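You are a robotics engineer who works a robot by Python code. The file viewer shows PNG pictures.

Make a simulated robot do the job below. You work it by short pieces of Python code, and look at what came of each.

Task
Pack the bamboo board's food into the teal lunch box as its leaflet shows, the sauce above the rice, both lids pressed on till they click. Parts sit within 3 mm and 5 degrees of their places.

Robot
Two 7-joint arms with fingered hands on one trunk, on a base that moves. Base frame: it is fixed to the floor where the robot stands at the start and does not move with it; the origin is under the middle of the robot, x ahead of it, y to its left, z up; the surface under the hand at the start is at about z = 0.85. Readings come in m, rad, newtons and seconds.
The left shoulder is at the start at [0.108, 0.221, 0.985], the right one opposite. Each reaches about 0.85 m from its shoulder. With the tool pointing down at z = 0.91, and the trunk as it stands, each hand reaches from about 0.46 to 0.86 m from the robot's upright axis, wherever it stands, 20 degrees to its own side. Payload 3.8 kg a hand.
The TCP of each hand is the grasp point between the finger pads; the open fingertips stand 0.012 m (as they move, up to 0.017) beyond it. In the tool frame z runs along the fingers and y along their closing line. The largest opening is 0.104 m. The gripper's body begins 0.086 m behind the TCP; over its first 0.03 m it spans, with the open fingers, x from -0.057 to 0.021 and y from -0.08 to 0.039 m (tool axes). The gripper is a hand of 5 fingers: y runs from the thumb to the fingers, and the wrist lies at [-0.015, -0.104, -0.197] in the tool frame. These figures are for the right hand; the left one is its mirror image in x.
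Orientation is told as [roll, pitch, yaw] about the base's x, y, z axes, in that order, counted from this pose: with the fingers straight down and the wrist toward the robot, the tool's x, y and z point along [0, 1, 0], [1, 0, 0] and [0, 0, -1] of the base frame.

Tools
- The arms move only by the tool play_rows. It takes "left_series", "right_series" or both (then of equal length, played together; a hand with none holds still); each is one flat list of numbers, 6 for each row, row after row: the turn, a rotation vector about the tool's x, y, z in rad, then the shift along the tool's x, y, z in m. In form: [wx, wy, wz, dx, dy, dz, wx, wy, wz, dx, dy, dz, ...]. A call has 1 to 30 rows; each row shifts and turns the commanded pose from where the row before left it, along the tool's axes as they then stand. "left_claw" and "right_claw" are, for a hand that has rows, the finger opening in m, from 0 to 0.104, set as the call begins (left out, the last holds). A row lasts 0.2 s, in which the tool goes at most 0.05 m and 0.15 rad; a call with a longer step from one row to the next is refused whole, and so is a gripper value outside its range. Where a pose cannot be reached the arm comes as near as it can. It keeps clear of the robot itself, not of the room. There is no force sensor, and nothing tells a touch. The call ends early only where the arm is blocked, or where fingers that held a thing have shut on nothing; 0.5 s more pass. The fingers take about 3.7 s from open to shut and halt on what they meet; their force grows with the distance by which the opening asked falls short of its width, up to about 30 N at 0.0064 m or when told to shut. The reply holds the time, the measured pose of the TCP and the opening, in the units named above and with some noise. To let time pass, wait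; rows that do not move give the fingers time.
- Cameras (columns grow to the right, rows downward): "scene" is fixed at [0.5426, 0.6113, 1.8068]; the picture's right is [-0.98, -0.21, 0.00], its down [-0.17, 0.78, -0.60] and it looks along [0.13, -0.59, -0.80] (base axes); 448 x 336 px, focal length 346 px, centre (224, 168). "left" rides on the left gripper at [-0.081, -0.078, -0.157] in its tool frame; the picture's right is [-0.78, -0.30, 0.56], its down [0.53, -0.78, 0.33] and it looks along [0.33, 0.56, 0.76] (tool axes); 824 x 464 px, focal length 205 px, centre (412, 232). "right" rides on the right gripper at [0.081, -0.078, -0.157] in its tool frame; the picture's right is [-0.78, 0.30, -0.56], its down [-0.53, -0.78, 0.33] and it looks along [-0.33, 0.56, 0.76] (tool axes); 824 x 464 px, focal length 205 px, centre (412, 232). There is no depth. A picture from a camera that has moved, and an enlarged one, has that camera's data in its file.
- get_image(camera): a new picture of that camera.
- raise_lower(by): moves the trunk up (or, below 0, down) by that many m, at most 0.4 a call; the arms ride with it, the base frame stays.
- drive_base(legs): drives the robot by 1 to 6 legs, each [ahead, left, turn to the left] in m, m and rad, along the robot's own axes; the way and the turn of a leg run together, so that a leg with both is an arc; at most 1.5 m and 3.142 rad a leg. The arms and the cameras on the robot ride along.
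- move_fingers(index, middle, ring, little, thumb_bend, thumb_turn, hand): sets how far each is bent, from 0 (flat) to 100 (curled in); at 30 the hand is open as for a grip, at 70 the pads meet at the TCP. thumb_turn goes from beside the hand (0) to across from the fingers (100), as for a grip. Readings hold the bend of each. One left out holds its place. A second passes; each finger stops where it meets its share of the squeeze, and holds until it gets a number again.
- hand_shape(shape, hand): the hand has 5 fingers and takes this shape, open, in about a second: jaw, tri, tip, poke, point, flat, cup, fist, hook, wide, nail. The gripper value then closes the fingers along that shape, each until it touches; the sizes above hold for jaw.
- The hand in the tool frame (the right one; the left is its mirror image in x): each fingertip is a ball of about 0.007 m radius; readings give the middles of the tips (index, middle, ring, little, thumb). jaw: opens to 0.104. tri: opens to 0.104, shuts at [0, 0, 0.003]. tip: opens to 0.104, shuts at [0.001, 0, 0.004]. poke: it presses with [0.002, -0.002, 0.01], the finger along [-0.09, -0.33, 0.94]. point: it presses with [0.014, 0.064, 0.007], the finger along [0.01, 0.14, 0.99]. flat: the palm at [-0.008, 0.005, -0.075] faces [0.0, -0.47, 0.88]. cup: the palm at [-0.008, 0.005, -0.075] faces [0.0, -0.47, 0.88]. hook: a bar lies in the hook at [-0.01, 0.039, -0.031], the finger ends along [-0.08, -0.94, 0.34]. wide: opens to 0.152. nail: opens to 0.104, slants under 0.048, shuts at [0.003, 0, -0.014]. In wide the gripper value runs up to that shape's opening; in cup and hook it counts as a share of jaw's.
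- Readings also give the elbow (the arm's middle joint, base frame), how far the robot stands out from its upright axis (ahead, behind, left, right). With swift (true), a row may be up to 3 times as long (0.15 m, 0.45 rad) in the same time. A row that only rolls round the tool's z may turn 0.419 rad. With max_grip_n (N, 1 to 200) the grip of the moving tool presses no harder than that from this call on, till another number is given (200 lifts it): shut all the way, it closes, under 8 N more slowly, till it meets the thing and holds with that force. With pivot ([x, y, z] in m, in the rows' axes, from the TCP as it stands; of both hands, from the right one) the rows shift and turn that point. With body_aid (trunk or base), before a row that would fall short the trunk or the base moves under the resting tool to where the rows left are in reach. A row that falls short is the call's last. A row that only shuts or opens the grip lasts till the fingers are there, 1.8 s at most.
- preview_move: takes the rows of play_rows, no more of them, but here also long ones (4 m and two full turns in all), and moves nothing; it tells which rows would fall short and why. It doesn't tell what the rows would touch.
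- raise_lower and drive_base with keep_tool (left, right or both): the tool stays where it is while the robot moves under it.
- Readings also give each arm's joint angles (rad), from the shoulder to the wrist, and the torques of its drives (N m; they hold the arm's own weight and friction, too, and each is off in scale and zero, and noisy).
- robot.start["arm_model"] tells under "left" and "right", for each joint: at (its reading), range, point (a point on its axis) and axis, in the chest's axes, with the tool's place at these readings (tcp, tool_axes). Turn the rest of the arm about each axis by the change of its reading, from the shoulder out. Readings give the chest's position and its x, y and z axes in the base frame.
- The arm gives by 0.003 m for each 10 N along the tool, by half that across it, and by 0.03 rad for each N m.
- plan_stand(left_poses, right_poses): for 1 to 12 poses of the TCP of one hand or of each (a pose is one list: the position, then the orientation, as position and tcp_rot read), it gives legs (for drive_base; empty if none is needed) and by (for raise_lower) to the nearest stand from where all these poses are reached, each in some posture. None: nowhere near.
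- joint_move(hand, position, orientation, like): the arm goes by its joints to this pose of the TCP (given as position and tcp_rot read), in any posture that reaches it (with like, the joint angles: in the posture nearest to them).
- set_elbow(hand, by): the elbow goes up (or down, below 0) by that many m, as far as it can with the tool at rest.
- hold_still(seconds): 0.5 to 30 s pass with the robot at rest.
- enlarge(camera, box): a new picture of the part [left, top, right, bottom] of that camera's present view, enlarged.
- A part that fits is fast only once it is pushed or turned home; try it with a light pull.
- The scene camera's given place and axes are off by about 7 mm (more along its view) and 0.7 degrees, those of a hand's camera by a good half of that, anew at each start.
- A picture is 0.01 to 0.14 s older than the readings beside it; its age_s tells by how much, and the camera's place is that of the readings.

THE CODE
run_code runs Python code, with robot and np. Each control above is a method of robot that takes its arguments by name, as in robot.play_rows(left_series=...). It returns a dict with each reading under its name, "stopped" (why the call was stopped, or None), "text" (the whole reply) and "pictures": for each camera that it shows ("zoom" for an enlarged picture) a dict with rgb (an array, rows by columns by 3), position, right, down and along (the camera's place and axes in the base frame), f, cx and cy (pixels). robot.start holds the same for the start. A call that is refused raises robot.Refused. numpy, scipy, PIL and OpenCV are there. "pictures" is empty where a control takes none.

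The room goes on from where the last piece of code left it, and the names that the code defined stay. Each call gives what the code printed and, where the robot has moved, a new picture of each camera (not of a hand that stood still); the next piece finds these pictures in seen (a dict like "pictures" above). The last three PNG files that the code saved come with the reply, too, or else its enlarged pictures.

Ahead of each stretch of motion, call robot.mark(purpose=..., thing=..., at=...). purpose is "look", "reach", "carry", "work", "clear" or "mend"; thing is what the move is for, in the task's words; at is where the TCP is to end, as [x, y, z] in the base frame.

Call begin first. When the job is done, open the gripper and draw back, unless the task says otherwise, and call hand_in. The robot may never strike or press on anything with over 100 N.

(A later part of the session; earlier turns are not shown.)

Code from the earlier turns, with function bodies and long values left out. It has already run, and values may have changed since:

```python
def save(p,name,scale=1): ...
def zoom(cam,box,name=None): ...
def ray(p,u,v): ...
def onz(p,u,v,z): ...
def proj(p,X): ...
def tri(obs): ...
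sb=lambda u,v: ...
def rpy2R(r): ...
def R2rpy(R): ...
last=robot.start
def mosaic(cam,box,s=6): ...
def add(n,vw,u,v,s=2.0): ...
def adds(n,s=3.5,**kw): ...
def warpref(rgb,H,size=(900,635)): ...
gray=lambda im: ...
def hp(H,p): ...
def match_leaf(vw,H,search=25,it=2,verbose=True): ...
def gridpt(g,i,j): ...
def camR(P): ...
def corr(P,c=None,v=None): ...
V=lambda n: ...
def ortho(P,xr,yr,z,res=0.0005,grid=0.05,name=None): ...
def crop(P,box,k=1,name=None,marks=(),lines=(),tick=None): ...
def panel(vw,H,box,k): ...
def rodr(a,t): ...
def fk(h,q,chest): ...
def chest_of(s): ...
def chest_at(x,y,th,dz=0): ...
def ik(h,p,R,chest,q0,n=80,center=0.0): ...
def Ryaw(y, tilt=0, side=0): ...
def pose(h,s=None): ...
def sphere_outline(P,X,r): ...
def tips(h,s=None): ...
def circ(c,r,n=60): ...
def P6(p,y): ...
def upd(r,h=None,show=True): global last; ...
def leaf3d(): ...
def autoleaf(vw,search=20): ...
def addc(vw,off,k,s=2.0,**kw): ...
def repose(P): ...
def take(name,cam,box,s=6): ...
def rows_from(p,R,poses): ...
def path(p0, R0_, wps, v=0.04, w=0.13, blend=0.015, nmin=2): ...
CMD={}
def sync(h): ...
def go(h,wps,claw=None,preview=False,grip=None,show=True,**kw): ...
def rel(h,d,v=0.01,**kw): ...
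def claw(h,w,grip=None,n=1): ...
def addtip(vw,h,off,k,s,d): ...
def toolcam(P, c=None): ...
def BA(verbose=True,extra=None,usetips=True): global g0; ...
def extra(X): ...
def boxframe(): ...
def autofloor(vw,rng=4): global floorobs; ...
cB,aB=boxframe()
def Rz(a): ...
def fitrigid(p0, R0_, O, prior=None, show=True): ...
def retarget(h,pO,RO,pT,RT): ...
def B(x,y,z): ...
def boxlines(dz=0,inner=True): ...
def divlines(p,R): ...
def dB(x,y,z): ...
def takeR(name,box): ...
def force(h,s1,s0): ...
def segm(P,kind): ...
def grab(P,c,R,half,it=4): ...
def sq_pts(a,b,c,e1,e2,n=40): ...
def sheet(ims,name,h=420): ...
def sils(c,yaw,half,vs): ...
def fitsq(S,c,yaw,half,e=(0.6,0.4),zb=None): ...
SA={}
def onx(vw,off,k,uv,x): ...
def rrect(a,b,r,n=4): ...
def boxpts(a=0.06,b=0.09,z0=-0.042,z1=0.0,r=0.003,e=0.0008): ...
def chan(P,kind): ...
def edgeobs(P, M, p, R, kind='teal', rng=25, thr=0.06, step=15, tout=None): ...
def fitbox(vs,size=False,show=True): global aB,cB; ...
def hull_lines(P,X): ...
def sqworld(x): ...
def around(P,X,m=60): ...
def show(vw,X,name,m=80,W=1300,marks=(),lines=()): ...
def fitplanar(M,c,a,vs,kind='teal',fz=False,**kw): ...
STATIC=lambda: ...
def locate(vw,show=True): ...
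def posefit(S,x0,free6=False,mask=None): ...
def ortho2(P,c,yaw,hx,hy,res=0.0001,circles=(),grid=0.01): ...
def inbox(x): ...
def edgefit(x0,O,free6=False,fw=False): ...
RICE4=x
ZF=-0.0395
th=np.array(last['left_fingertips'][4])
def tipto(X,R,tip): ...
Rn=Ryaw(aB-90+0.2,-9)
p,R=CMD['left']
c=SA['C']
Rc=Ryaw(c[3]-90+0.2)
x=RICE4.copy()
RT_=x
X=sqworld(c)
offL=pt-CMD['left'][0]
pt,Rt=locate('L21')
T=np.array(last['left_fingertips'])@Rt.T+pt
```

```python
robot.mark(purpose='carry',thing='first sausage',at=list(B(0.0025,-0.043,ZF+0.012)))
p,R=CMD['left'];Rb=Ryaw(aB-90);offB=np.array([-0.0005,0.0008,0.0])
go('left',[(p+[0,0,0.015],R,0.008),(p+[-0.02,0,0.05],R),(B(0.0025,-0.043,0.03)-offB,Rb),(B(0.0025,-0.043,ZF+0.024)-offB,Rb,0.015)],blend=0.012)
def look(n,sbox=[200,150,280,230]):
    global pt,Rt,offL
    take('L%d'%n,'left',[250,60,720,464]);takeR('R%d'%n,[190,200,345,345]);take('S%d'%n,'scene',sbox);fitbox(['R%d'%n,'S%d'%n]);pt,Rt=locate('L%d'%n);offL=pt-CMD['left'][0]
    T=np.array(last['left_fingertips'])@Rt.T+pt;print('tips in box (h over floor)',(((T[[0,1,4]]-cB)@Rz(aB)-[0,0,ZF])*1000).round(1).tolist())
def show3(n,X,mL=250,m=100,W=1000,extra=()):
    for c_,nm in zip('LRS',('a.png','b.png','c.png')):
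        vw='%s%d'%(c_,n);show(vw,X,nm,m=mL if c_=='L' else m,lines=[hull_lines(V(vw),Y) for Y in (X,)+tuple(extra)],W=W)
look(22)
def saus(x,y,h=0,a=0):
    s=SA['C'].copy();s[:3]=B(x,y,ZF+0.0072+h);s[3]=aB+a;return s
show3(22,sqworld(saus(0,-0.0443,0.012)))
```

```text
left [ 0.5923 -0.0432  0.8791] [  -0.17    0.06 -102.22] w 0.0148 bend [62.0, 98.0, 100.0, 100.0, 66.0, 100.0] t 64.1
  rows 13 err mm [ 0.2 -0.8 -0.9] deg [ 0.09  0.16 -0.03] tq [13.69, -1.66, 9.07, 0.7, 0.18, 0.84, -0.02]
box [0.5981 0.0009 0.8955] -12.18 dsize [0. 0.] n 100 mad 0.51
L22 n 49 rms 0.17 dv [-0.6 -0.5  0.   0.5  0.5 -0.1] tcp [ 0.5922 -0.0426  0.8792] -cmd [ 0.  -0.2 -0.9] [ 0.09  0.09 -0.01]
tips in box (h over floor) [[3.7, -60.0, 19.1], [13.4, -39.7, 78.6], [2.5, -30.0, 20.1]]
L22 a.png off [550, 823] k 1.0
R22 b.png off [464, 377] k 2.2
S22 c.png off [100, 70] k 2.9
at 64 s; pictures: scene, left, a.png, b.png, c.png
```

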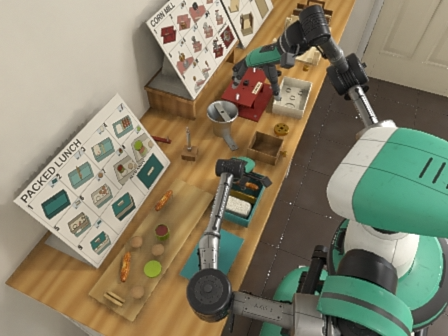

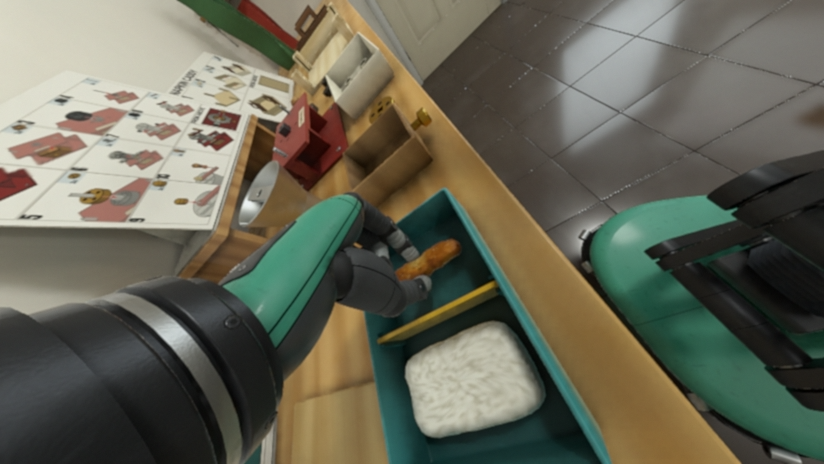

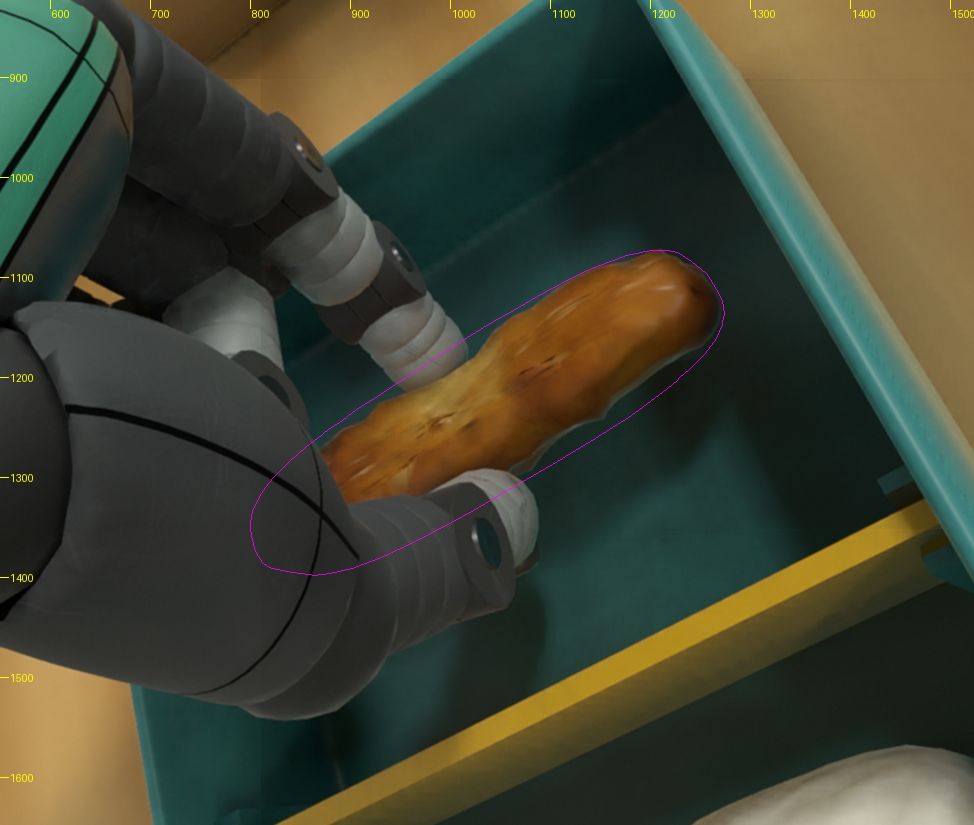

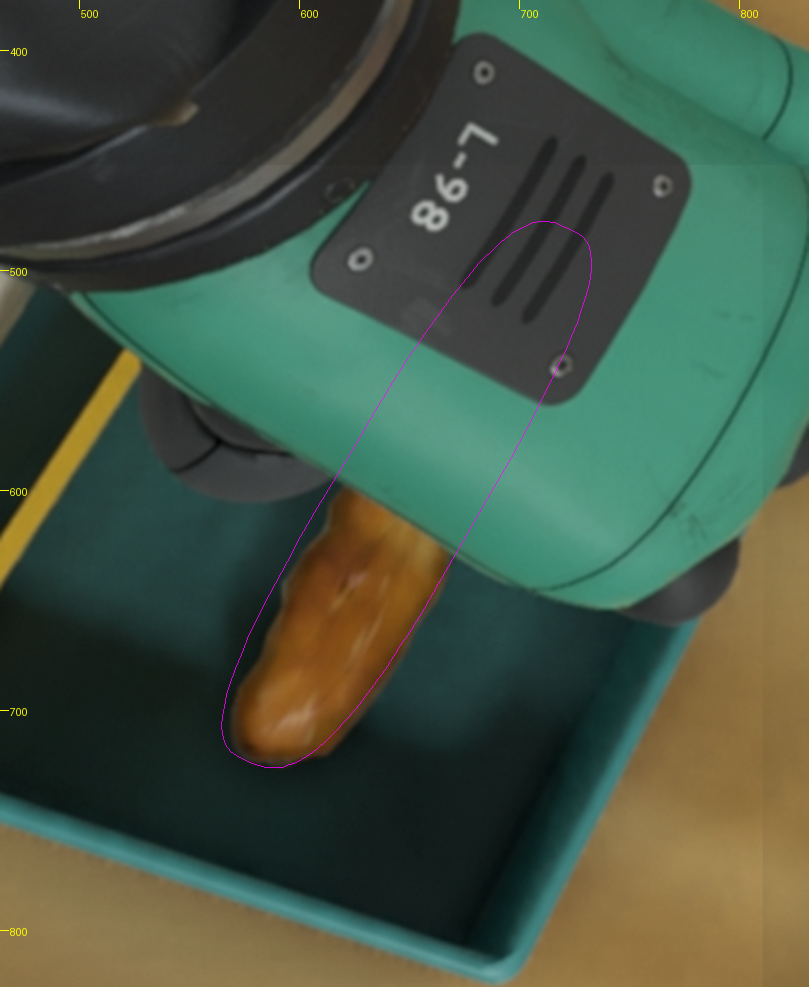

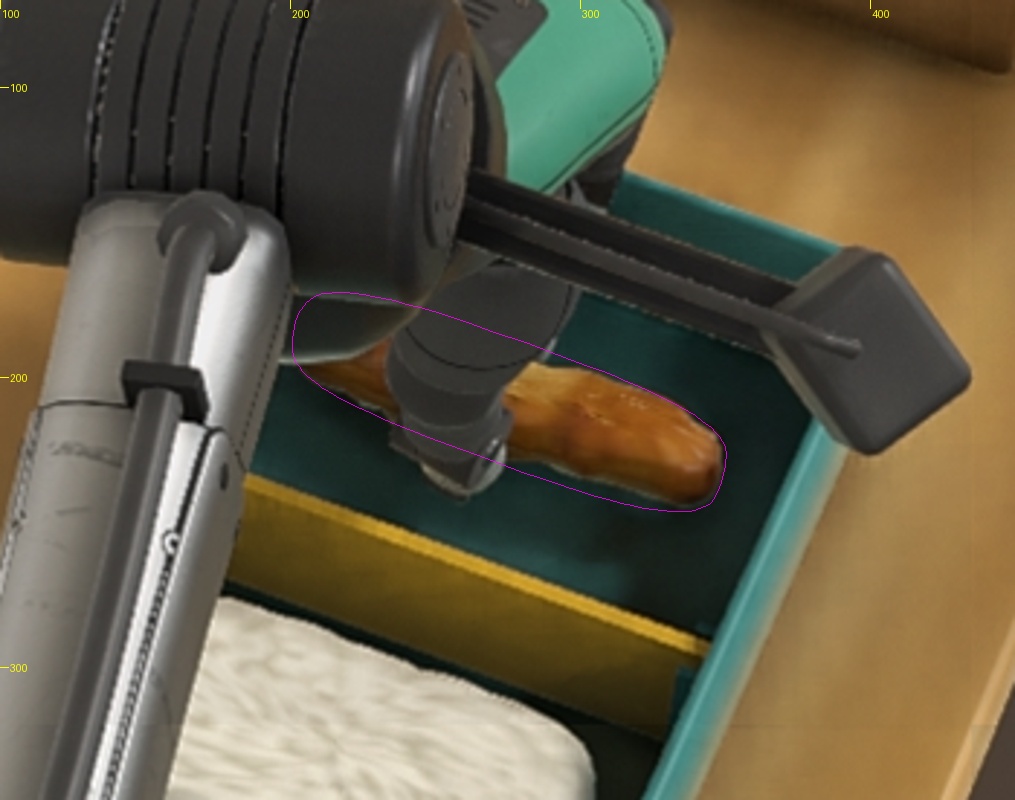

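```python
rel('left',dB(-0.0004,-0.0007,-0.0108),v=0.006)
robot.mark(purpose='clear',thing='first sausage',at=list(B(0,-0.044,ZF+0.045)))
claw('left',0.024)
rel('left',(0,0,0.032),v=0.015)
robot.mark(purpose='reach',thing='first sausage',at=list(B(0,-0.067,ZF+0.0135)))
Rp=Ryaw(aB)
go('left',[(B(0,-0.067,ZF+0.045)-[0.001,0,0],Rp),(B(0,-0.067,ZF+0.014)-[0.001,0,0],Rp,0.01)],claw=0.04,blend=0.006)
look(23);show3(23,sqworld(saus(0,-0.045)))
```

```text
left [ 0.5928 -0.0435  0.8691] [  -0.17    0.06 -102.22] w 0.0156 bend [62.0, 98.0, 100.0, 100.0, 65.0, 100.0] t 65.0
  rows 2 err mm [ 1.2 -0.5 -0.1] deg [ 0.09  0.16 -0.03] tq [13.78, -0.99, 8.83, 1.32, 0.2, 0.81, -0.1]
left [ 0.5929 -0.0433  0.8691] [  -0.17    0.06 -102.22] w 0.0226 bend [60.0, 95.0, 97.0, 98.0, 62.0, 100.0] t 66.3
  tips [[-0.0014, 0.0191, 0.0041], [0.0088, -0.0053, -0.0498], [0.0255, -0.0065, -0.0589], [0.0364, -0.007, -0.0655], [0.0001, -0.0203, 0.0032]]
left [ 0.591  -0.0422  0.9009] [  -0.06    0.06 -102.22] w 0.022 bend [59.0, 93.0, 95.0, 96.0, 61.0, 100.0] t 67.2
  rows 3 err mm [-0.6  0.8 -0.3] deg [ 0.07  0.04 -0.03] tq [14.2, -1.28, 8.91, 0.35, 0.34, 0.61, -0.02]
left [ 0.5833 -0.0631  0.8687] [ -0.11   0.11 -12.2 ] w 0.0366 bend [53.0, 93.0, 95.0, 96.0, 56.0, 100.0] t 71.2
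  rows 18 err mm [ 0.3  1.5 -1.3] deg [-0.09  0.14 -0.02] tq [12.58, 0.69, 8.21, 0.11, -0.66, -0.27, -0.05]
box [0.5983 0.001  0.8955] -12.18 dsize [0. 0.] n 127 mad 0.67
L23 n 14 rms 0.53 dv [ 0.5  0.4 -0.2  0.8 -0.9  0.8] tcp [ 0.5839 -0.0647  0.8683] -cmd [ 0.9 -0.1 -1.7] [-0.14  0.12  0.01]
tips in box (h over floor) [[26.4, -67.3, 8.0], [-4.5, -58.8, 59.1], [-27.2, -67.4, 9.0]]
L23 a.png off [549, 847] k 1.0
R23 b.png off [464, 382] k 2.3
S23 c.png off [100, 82] k 2.9
at 71 s; pictures: scene, left, a.png, b.png, c.png
```

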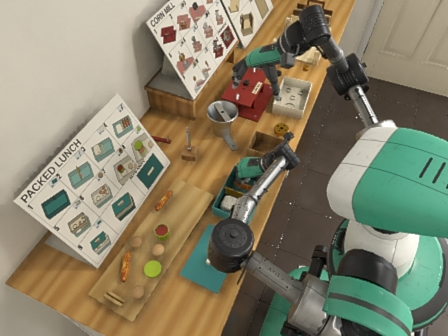

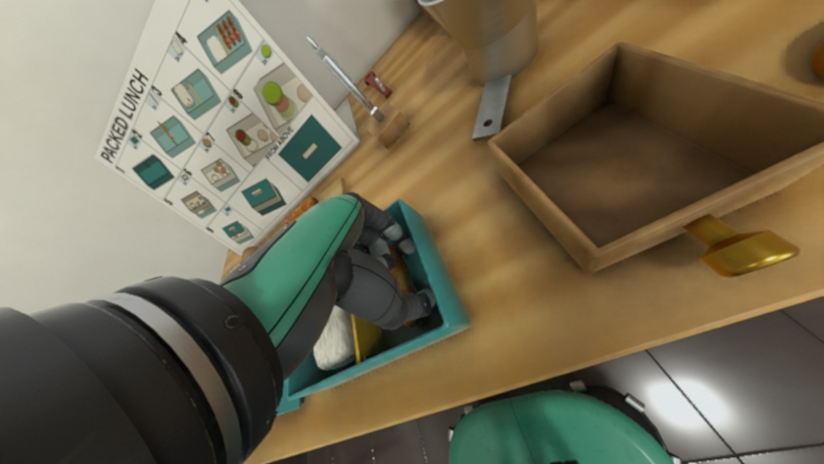

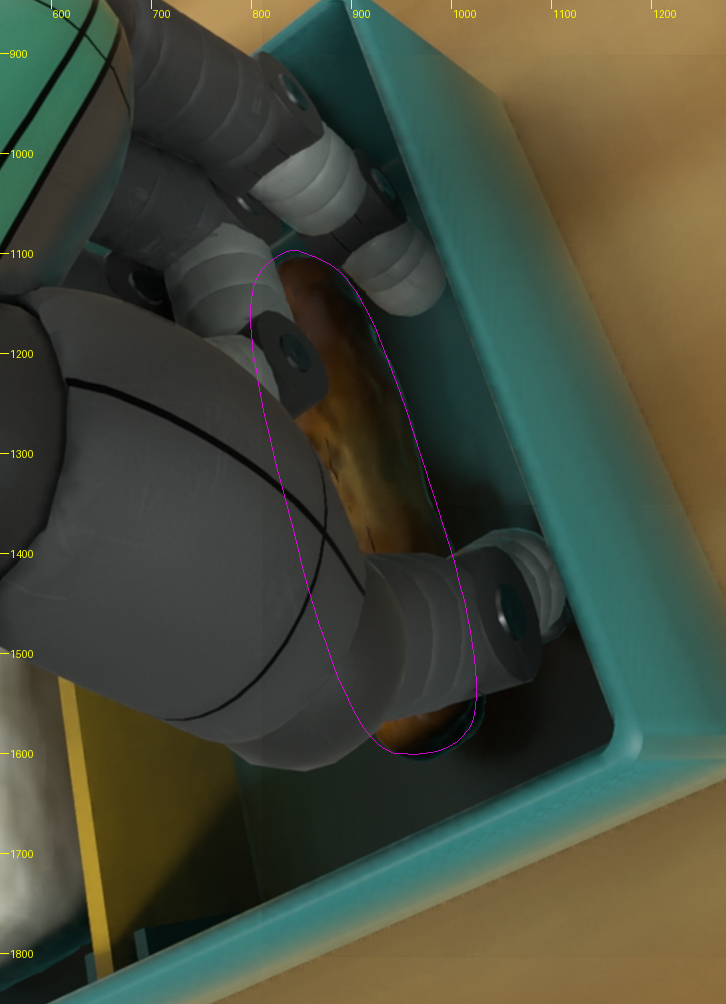

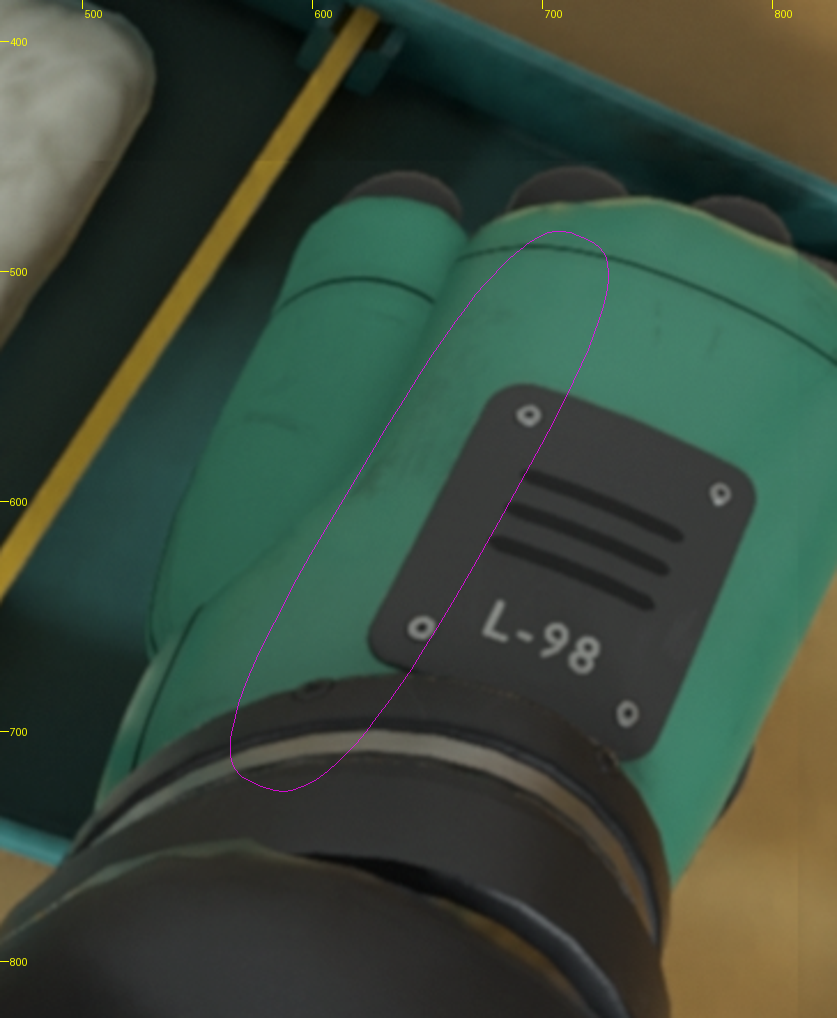

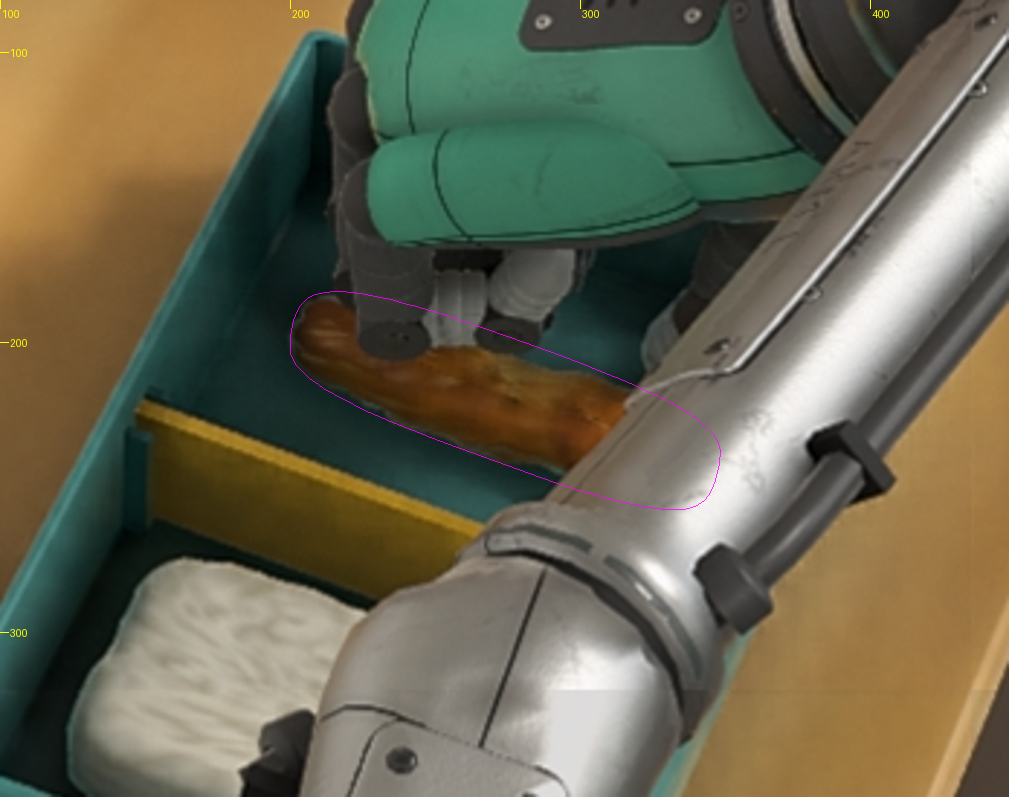

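```python
autoleaf('L23');pt,Rt=locate('L23')
robot.mark(purpose='work',thing='first sausage',at=list(B(0,-0.0365,ZF+0.013)))
y0=(Rz(aB).T@(pt-cB))[1]
rel('left',dB(0.0005,-0.0367-y0,0.0005),v=0.005)
def look(n,sbox=[200,150,280,230],leaf=False):
    global pt,Rt,offL
    take('L%d'%n,'left',[100,0,620,420] if leaf else [250,60,720,464]);takeR('R%d'%n,[190,200,345,345]);take('S%d'%n,'scene',sbox);fitbox(['R%d'%n,'S%d'%n])
    if leaf: autoleaf('L%d'%n)
    pt,Rt=locate('L%d'%n);offL=pt-CMD['left'][0]
    T=np.array(last['left_fingertips'])@Rt.T+pt;print('tips in box (h over floor)',(((T[[0,1,4]]-cB)@Rz(aB)-[0,0,ZF])*1000).round(1).tolist())
look(24,leaf=True);show3(24,sqworld(saus(0,-0.019)))
```

```text
L23 leaflet pts 5 rms 0.13168522605540203
L23 n 23 rms 0.58 dv [ 1.2 -0.1  0.1  0.9 -1.1  0.1] tcp [ 0.5837 -0.065   0.8689] -cmd [ 0.8 -0.4 -1.1] [-0.13  0.07 -0.02]
left [ 0.5916 -0.0339  0.8712] [ -0.11   0.   -12.2 ] w 0.0366 bend [54.0, 93.0, 95.0, 96.0, 56.0, 100.0] t 73.0
  rows 7 err mm [1.6 0.5 0.7] deg [-0.11  0.02 -0.02] tq [12.55, 0.3, 8.26, 0.07, -0.54, -0.3, -0.09]
box [0.5985 0.0009 0.8955] -12.19 dsize [0. 0.] n 142 mad 0.7
L24 leaflet pts 16 rms 0.15153220882082338
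L24 n 53 rms 0.3 dv [ 0.4  0.2  0.1  1.4 -0.5  0.3] tcp [ 0.5911 -0.0352  0.8702] -cmd [ 1.1 -0.8 -0.3] [-0.12  0.05 -0.05]
tips in box (h over floor) [[27.1, -36.9, 10.0], [-3.9, -28.3, 61.0], [-26.5, -36.9, 10.9]]
L24 a.png off [1476, 1200] k 1.0
R24 b.png off [385, 352] k 2.2
S24 c.png off [81, 117] k 2.9
at 73 s; pictures: scene, left, a.png, b.png, c.png
```

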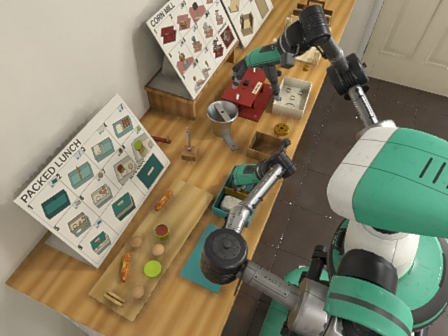

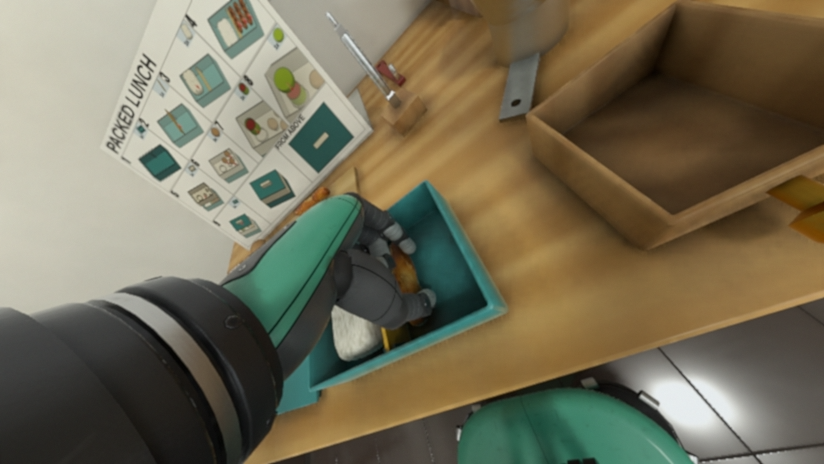

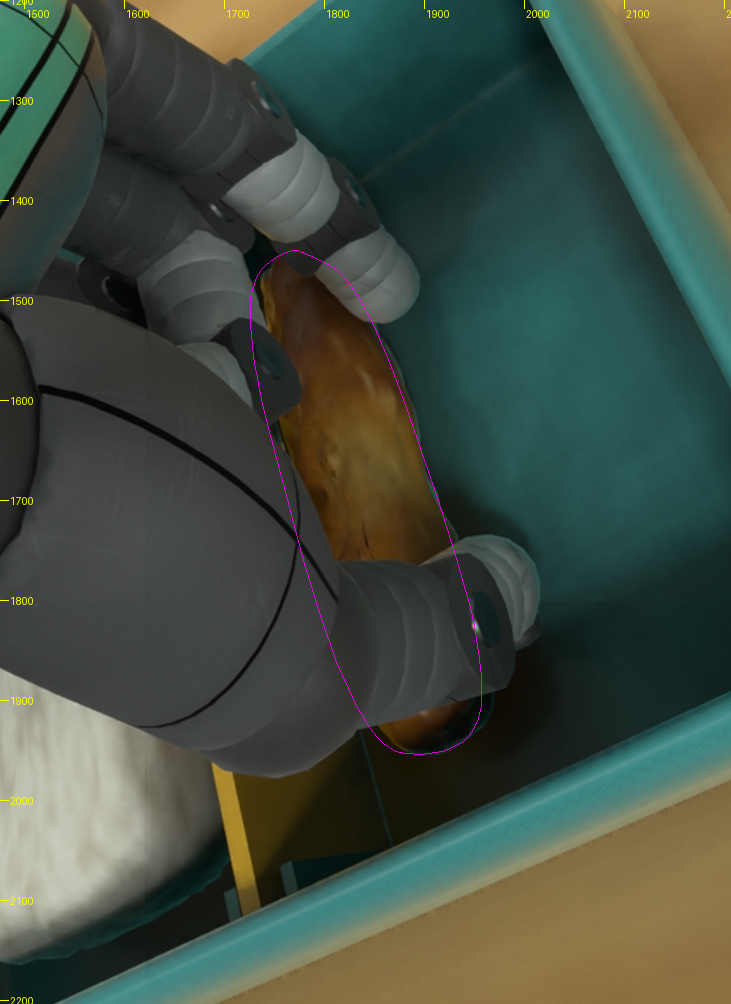

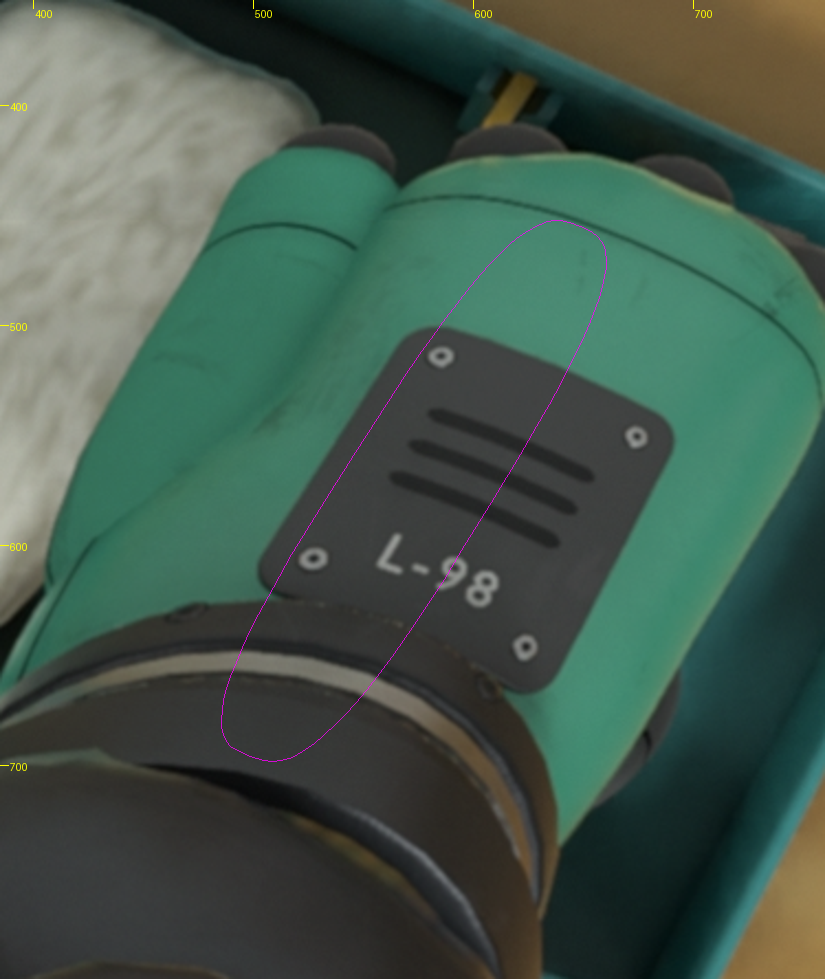

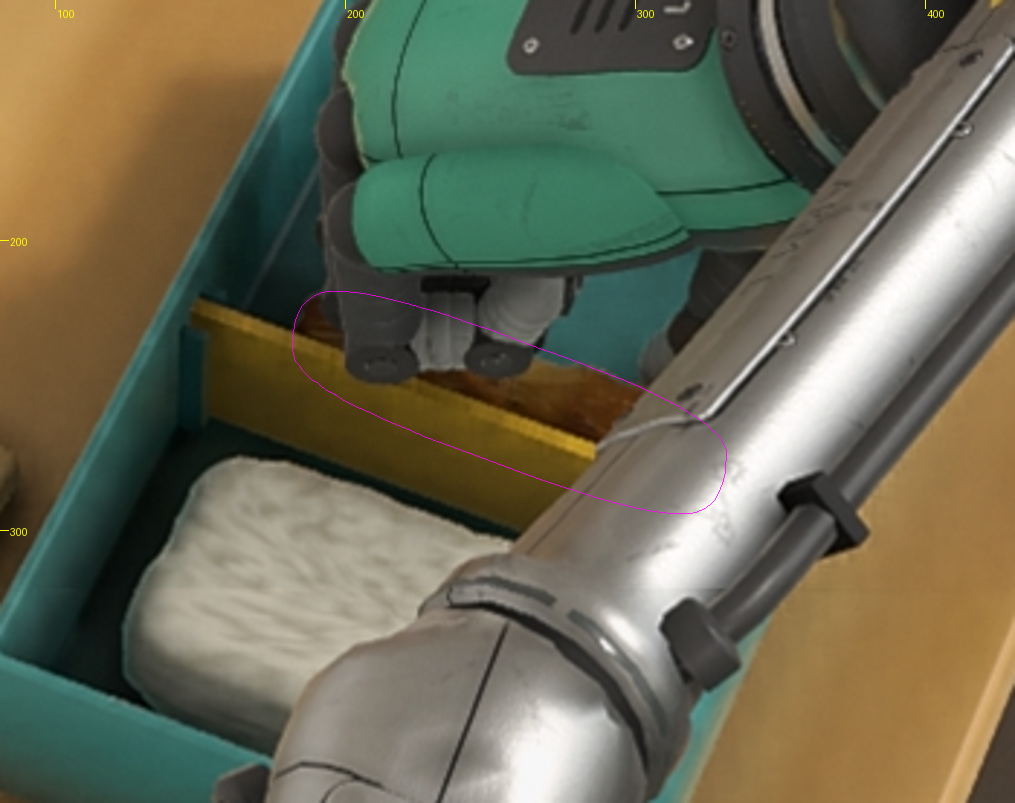

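```python
c=SA['B'];robot.mark(purpose='reach',thing='second sausage',at=[c[0],c[1],0.875])
p,R=CMD['left'];Rc=Ryaw(c[3]-90,-6)
go('left',[(p+dB(0,-0.004,0.006),R,0.008),(p+dB(0,-0.004,0.055),R),((c[0]-0.015,c[1]-0.005,0.925),Rc),((c[0]-0.002,c[1],0.897),Rc)],claw=0.033,blend=0.008)
take('L25','left',[150,0,700,400]);autoleaf('L25');takeR('R25',[190,200,345,345]);take('S25','scene',[200,150,280,230]);fitbox(['R25','S25']);pt,Rt=locate('L25');print(last['left_fingertips'])
X=sqworld(saus(0,-0.019));RT_[:3]=B(0,0.045,ZF+0.0137);RT_[3]=aB
for vw,nm in(('R25','b.png'),('S25','c.png')): show(vw,X,nm,m=100,lines=[hull_lines(V(vw),X)],W=1000)
X=sqworld(c);show('L25',X,'a.png',m=250,lines=[hull_lines(V('L25'),X)],W=1000)
```

```text
left [0.833  0.0674 0.8973] [  0.29  -6.13 -17.82] w 0.0314 bend [57.0, 93.0, 95.0, 96.0, 58.0, 100.0] t 76.5
  rows 12 err mm [-0.6  0.4  0.3] deg [ 0.23 -0.21  0.06] tq [16.34, -0.84, 8.83, -0.01, -0.63, 0.17, -0.03]
L25 leaflet pts 9 rms 0.32461238023983796
box [0.5983 0.0009 0.8955] -12.19 dsize [0. 0.] n 186 mad 0.67
L25 n 24 rms 0.52 dv [ 0.7  0.9 -0.2 -0.4 -1.4  1.6] tcp [0.835  0.0663 0.8972] -cmd [ 1.4 -0.7  0.2] [ 0.16 -0.16  0.03]
[[0.0002, 0.023, 0.0048], [0.008, -0.0034, -0.0467], [0.0254, -0.0067, -0.0549], [0.0355, -0.0084, -0.0616], [-0.0004, -0.0233, 0.0035]]
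R25 b.png off [385, 352] k 2.2
S25 c.png off [82, 117] k 2.9
L25 a.png off [1230, 1260] k 1.1
at 77 s; pictures: scene, left, b.png, c.png, a.png
```

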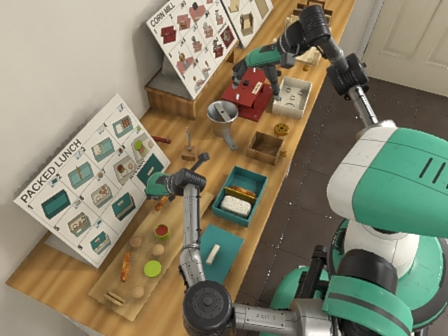

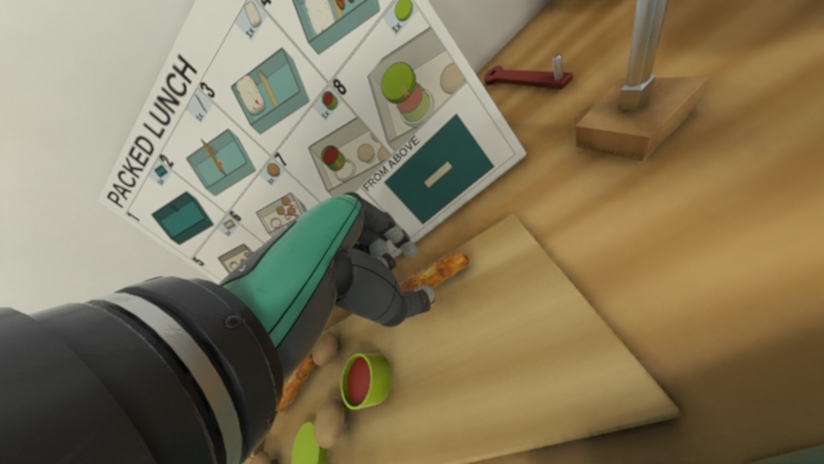

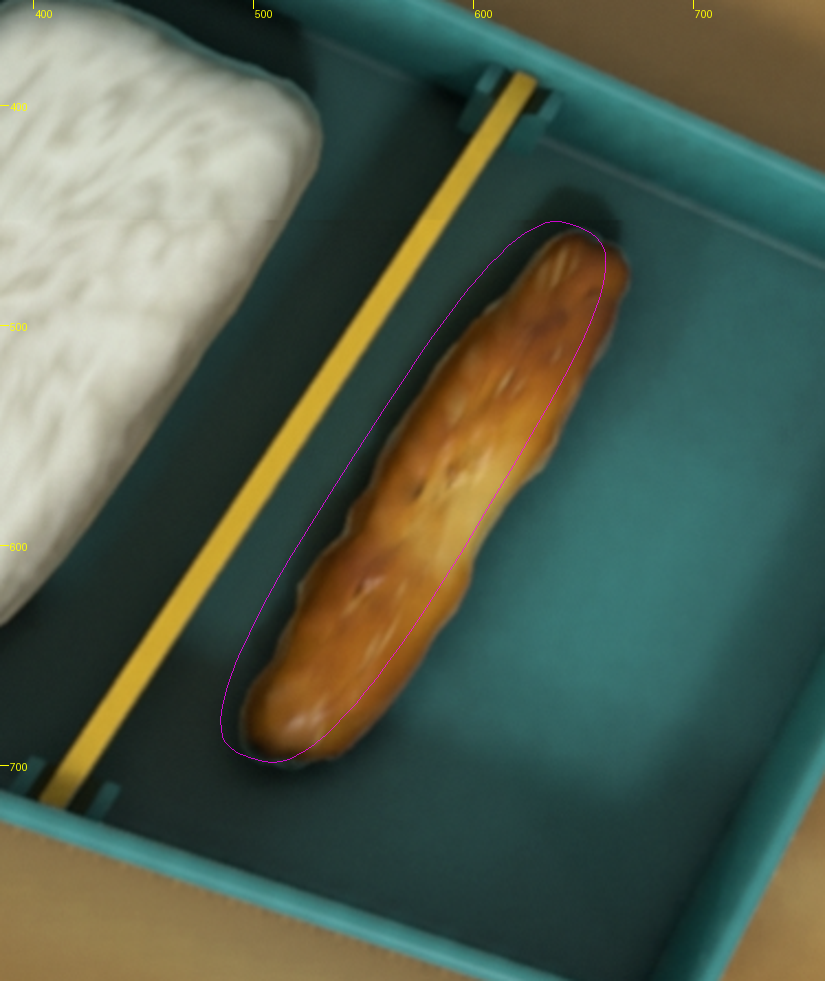

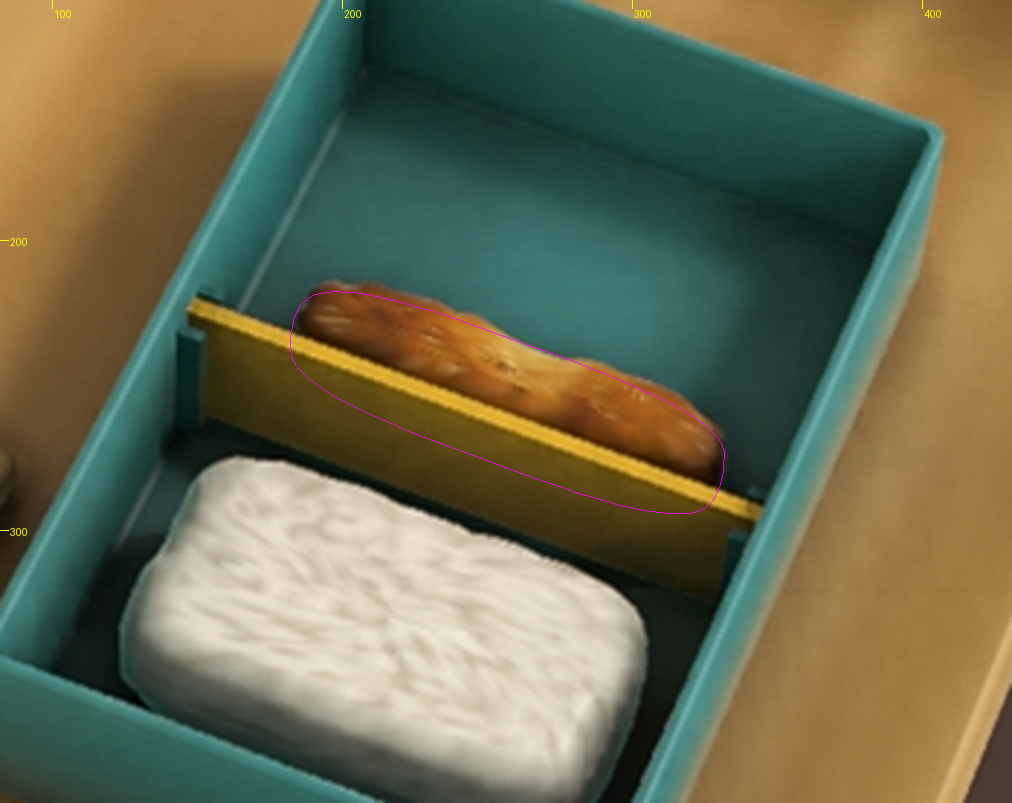

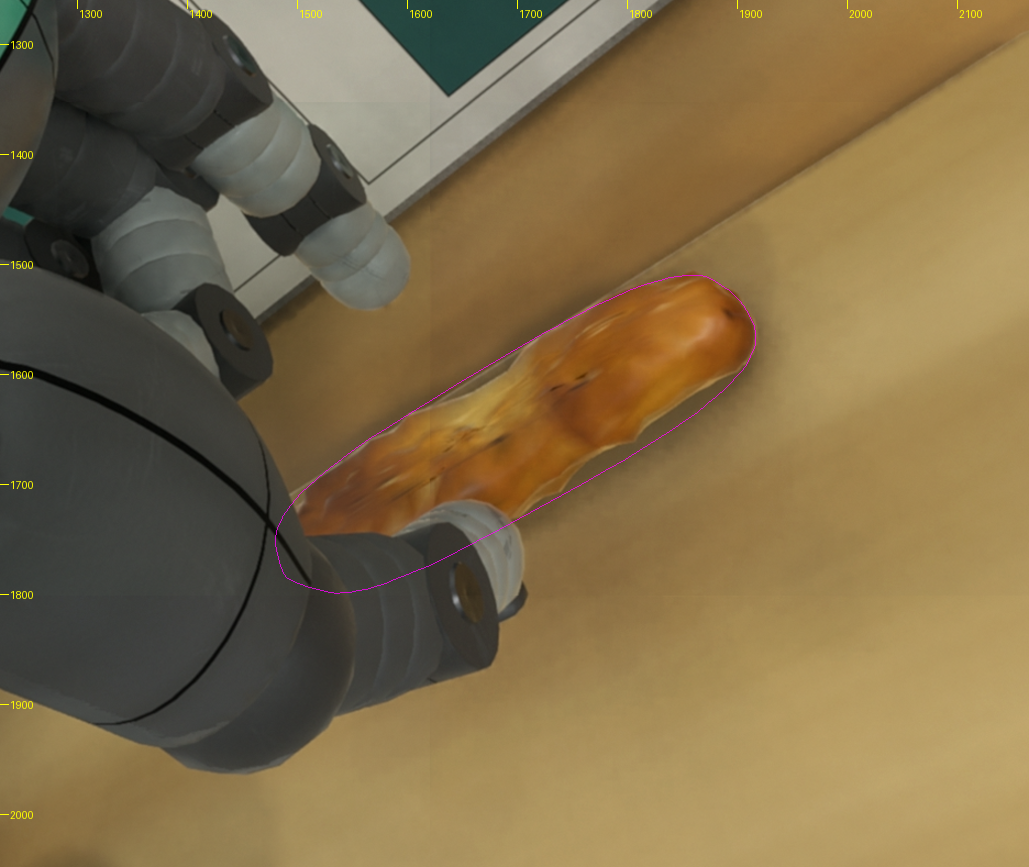

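```python
offL=pt-CMD['left'][0]
go('left',[(np.array([c[0]+0.0005,c[1],0.8746])-offL,Rc)],v=0.008)
claw('left',0.0,grip=4)
take('L26','left',[150,0,700,400]);autoleaf('L26');pt,Rt=locate('L26')
T=np.array(last['left_fingertips'])@Rt.T+pt;TT=(T[[0,4]]-c[:3])@Rz(c[3])*1000;print(TT)
if 0.012<last['left_gripper_width']<0.022:
    robot.mark(purpose='carry',thing='second sausage',at=list(B(0,-0.056,ZF+0.013)))
    p,R=CMD['left'];Rb=Ryaw(aB-90,-13);dx=TT[:,0].mean()/1000
    go('left',[(p+[0,0,0.015],R,0.008),(p+[-0.02,0,0.05],Ryaw(-25,-6)),(B(dx,-0.056,0.03),Rb),(B(dx,-0.056,ZF+0.028),Rb,0.015)],blend=0.012)
    look(27);show3(27,sqworld(saus(0,-0.057,0.015)),extra=[sqworld(saus(0,-0.019))])
```

```text
left [0.8349 0.0685 0.8762] [  0.29  -6.13 -17.82] w 0.0314 bend [57.0, 93.0, 95.0, 96.0, 58.0, 100.0] t 77.8
  rows 4 err mm [0.1 0.8 1.8] deg [ 0.23 -0.21  0.06] tq [15.76, -0.17, 8.71, 0.12, -0.63, 0.23, -0.04]
left [0.8359 0.0687 0.8754] [  0.29  -6.02 -17.82] w 0.0144 bend [64.0, 95.0, 97.0, 99.0, 63.0, 100.0] t 79.1
  tips [[-0.001, 0.0137, 0.0033], [0.0078, -0.003, -0.0506], [0.0253, -0.0068, -0.0599], [0.0361, -0.0073, -0.0648], [0.0004, -0.0171, 0.0025]]
L26 leaflet pts 8 rms 0.28398566571646167
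L26 n 22 rms 0.4 dv [ 0.6  0.9 -0.1  0.6 -1.   0.6] tcp [0.8364 0.0675 0.8747] -cmd [ 1.6 -0.2  0.2] [ 0.18 -0.09  0.05]
[[ -0.2296 -14.5465   4.3821]
 [  1.1542  16.1684   1.949 ]]
left [ 0.5865 -0.0554  0.8838] [   0.17  -13.12 -102.1 ] w 0.0145 bend [64.0, 98.0, 100.0, 100.0, 63.0, 100.0] t 83.1
  rows 18 err mm [-0.4 -1.5 -0.2] deg [-0.15 -0.14  0.12] tq [13.64, -0.85, 9.58, 0.94, 0.24, 0.94, -0.1]
box [0.5982 0.0007 0.8955] -12.18 dsize [0. 0.] n 91 mad 0.41
L27 n 46 rms 0.12 dv [ 0.3  0.1 -0.  -0.5 -0.  -0.2] tcp [ 0.5869 -0.0556  0.8845] -cmd [ 0.  -1.6  0.4] [-0.18 -0.14  0.08]
tips in box (h over floor) [[-0.2, -71.5, 28.3], [8.6, -42.0, 81.4], [-0.5, -43.5, 21.6]]
L27 a.png off [552, 846] k 1.0
R27 b.png off [505, 390] k 2.2
S27 c.png off [109, 50] k 2.9
at 83 s; pictures: scene, left, a.png, b.png, c.png
```

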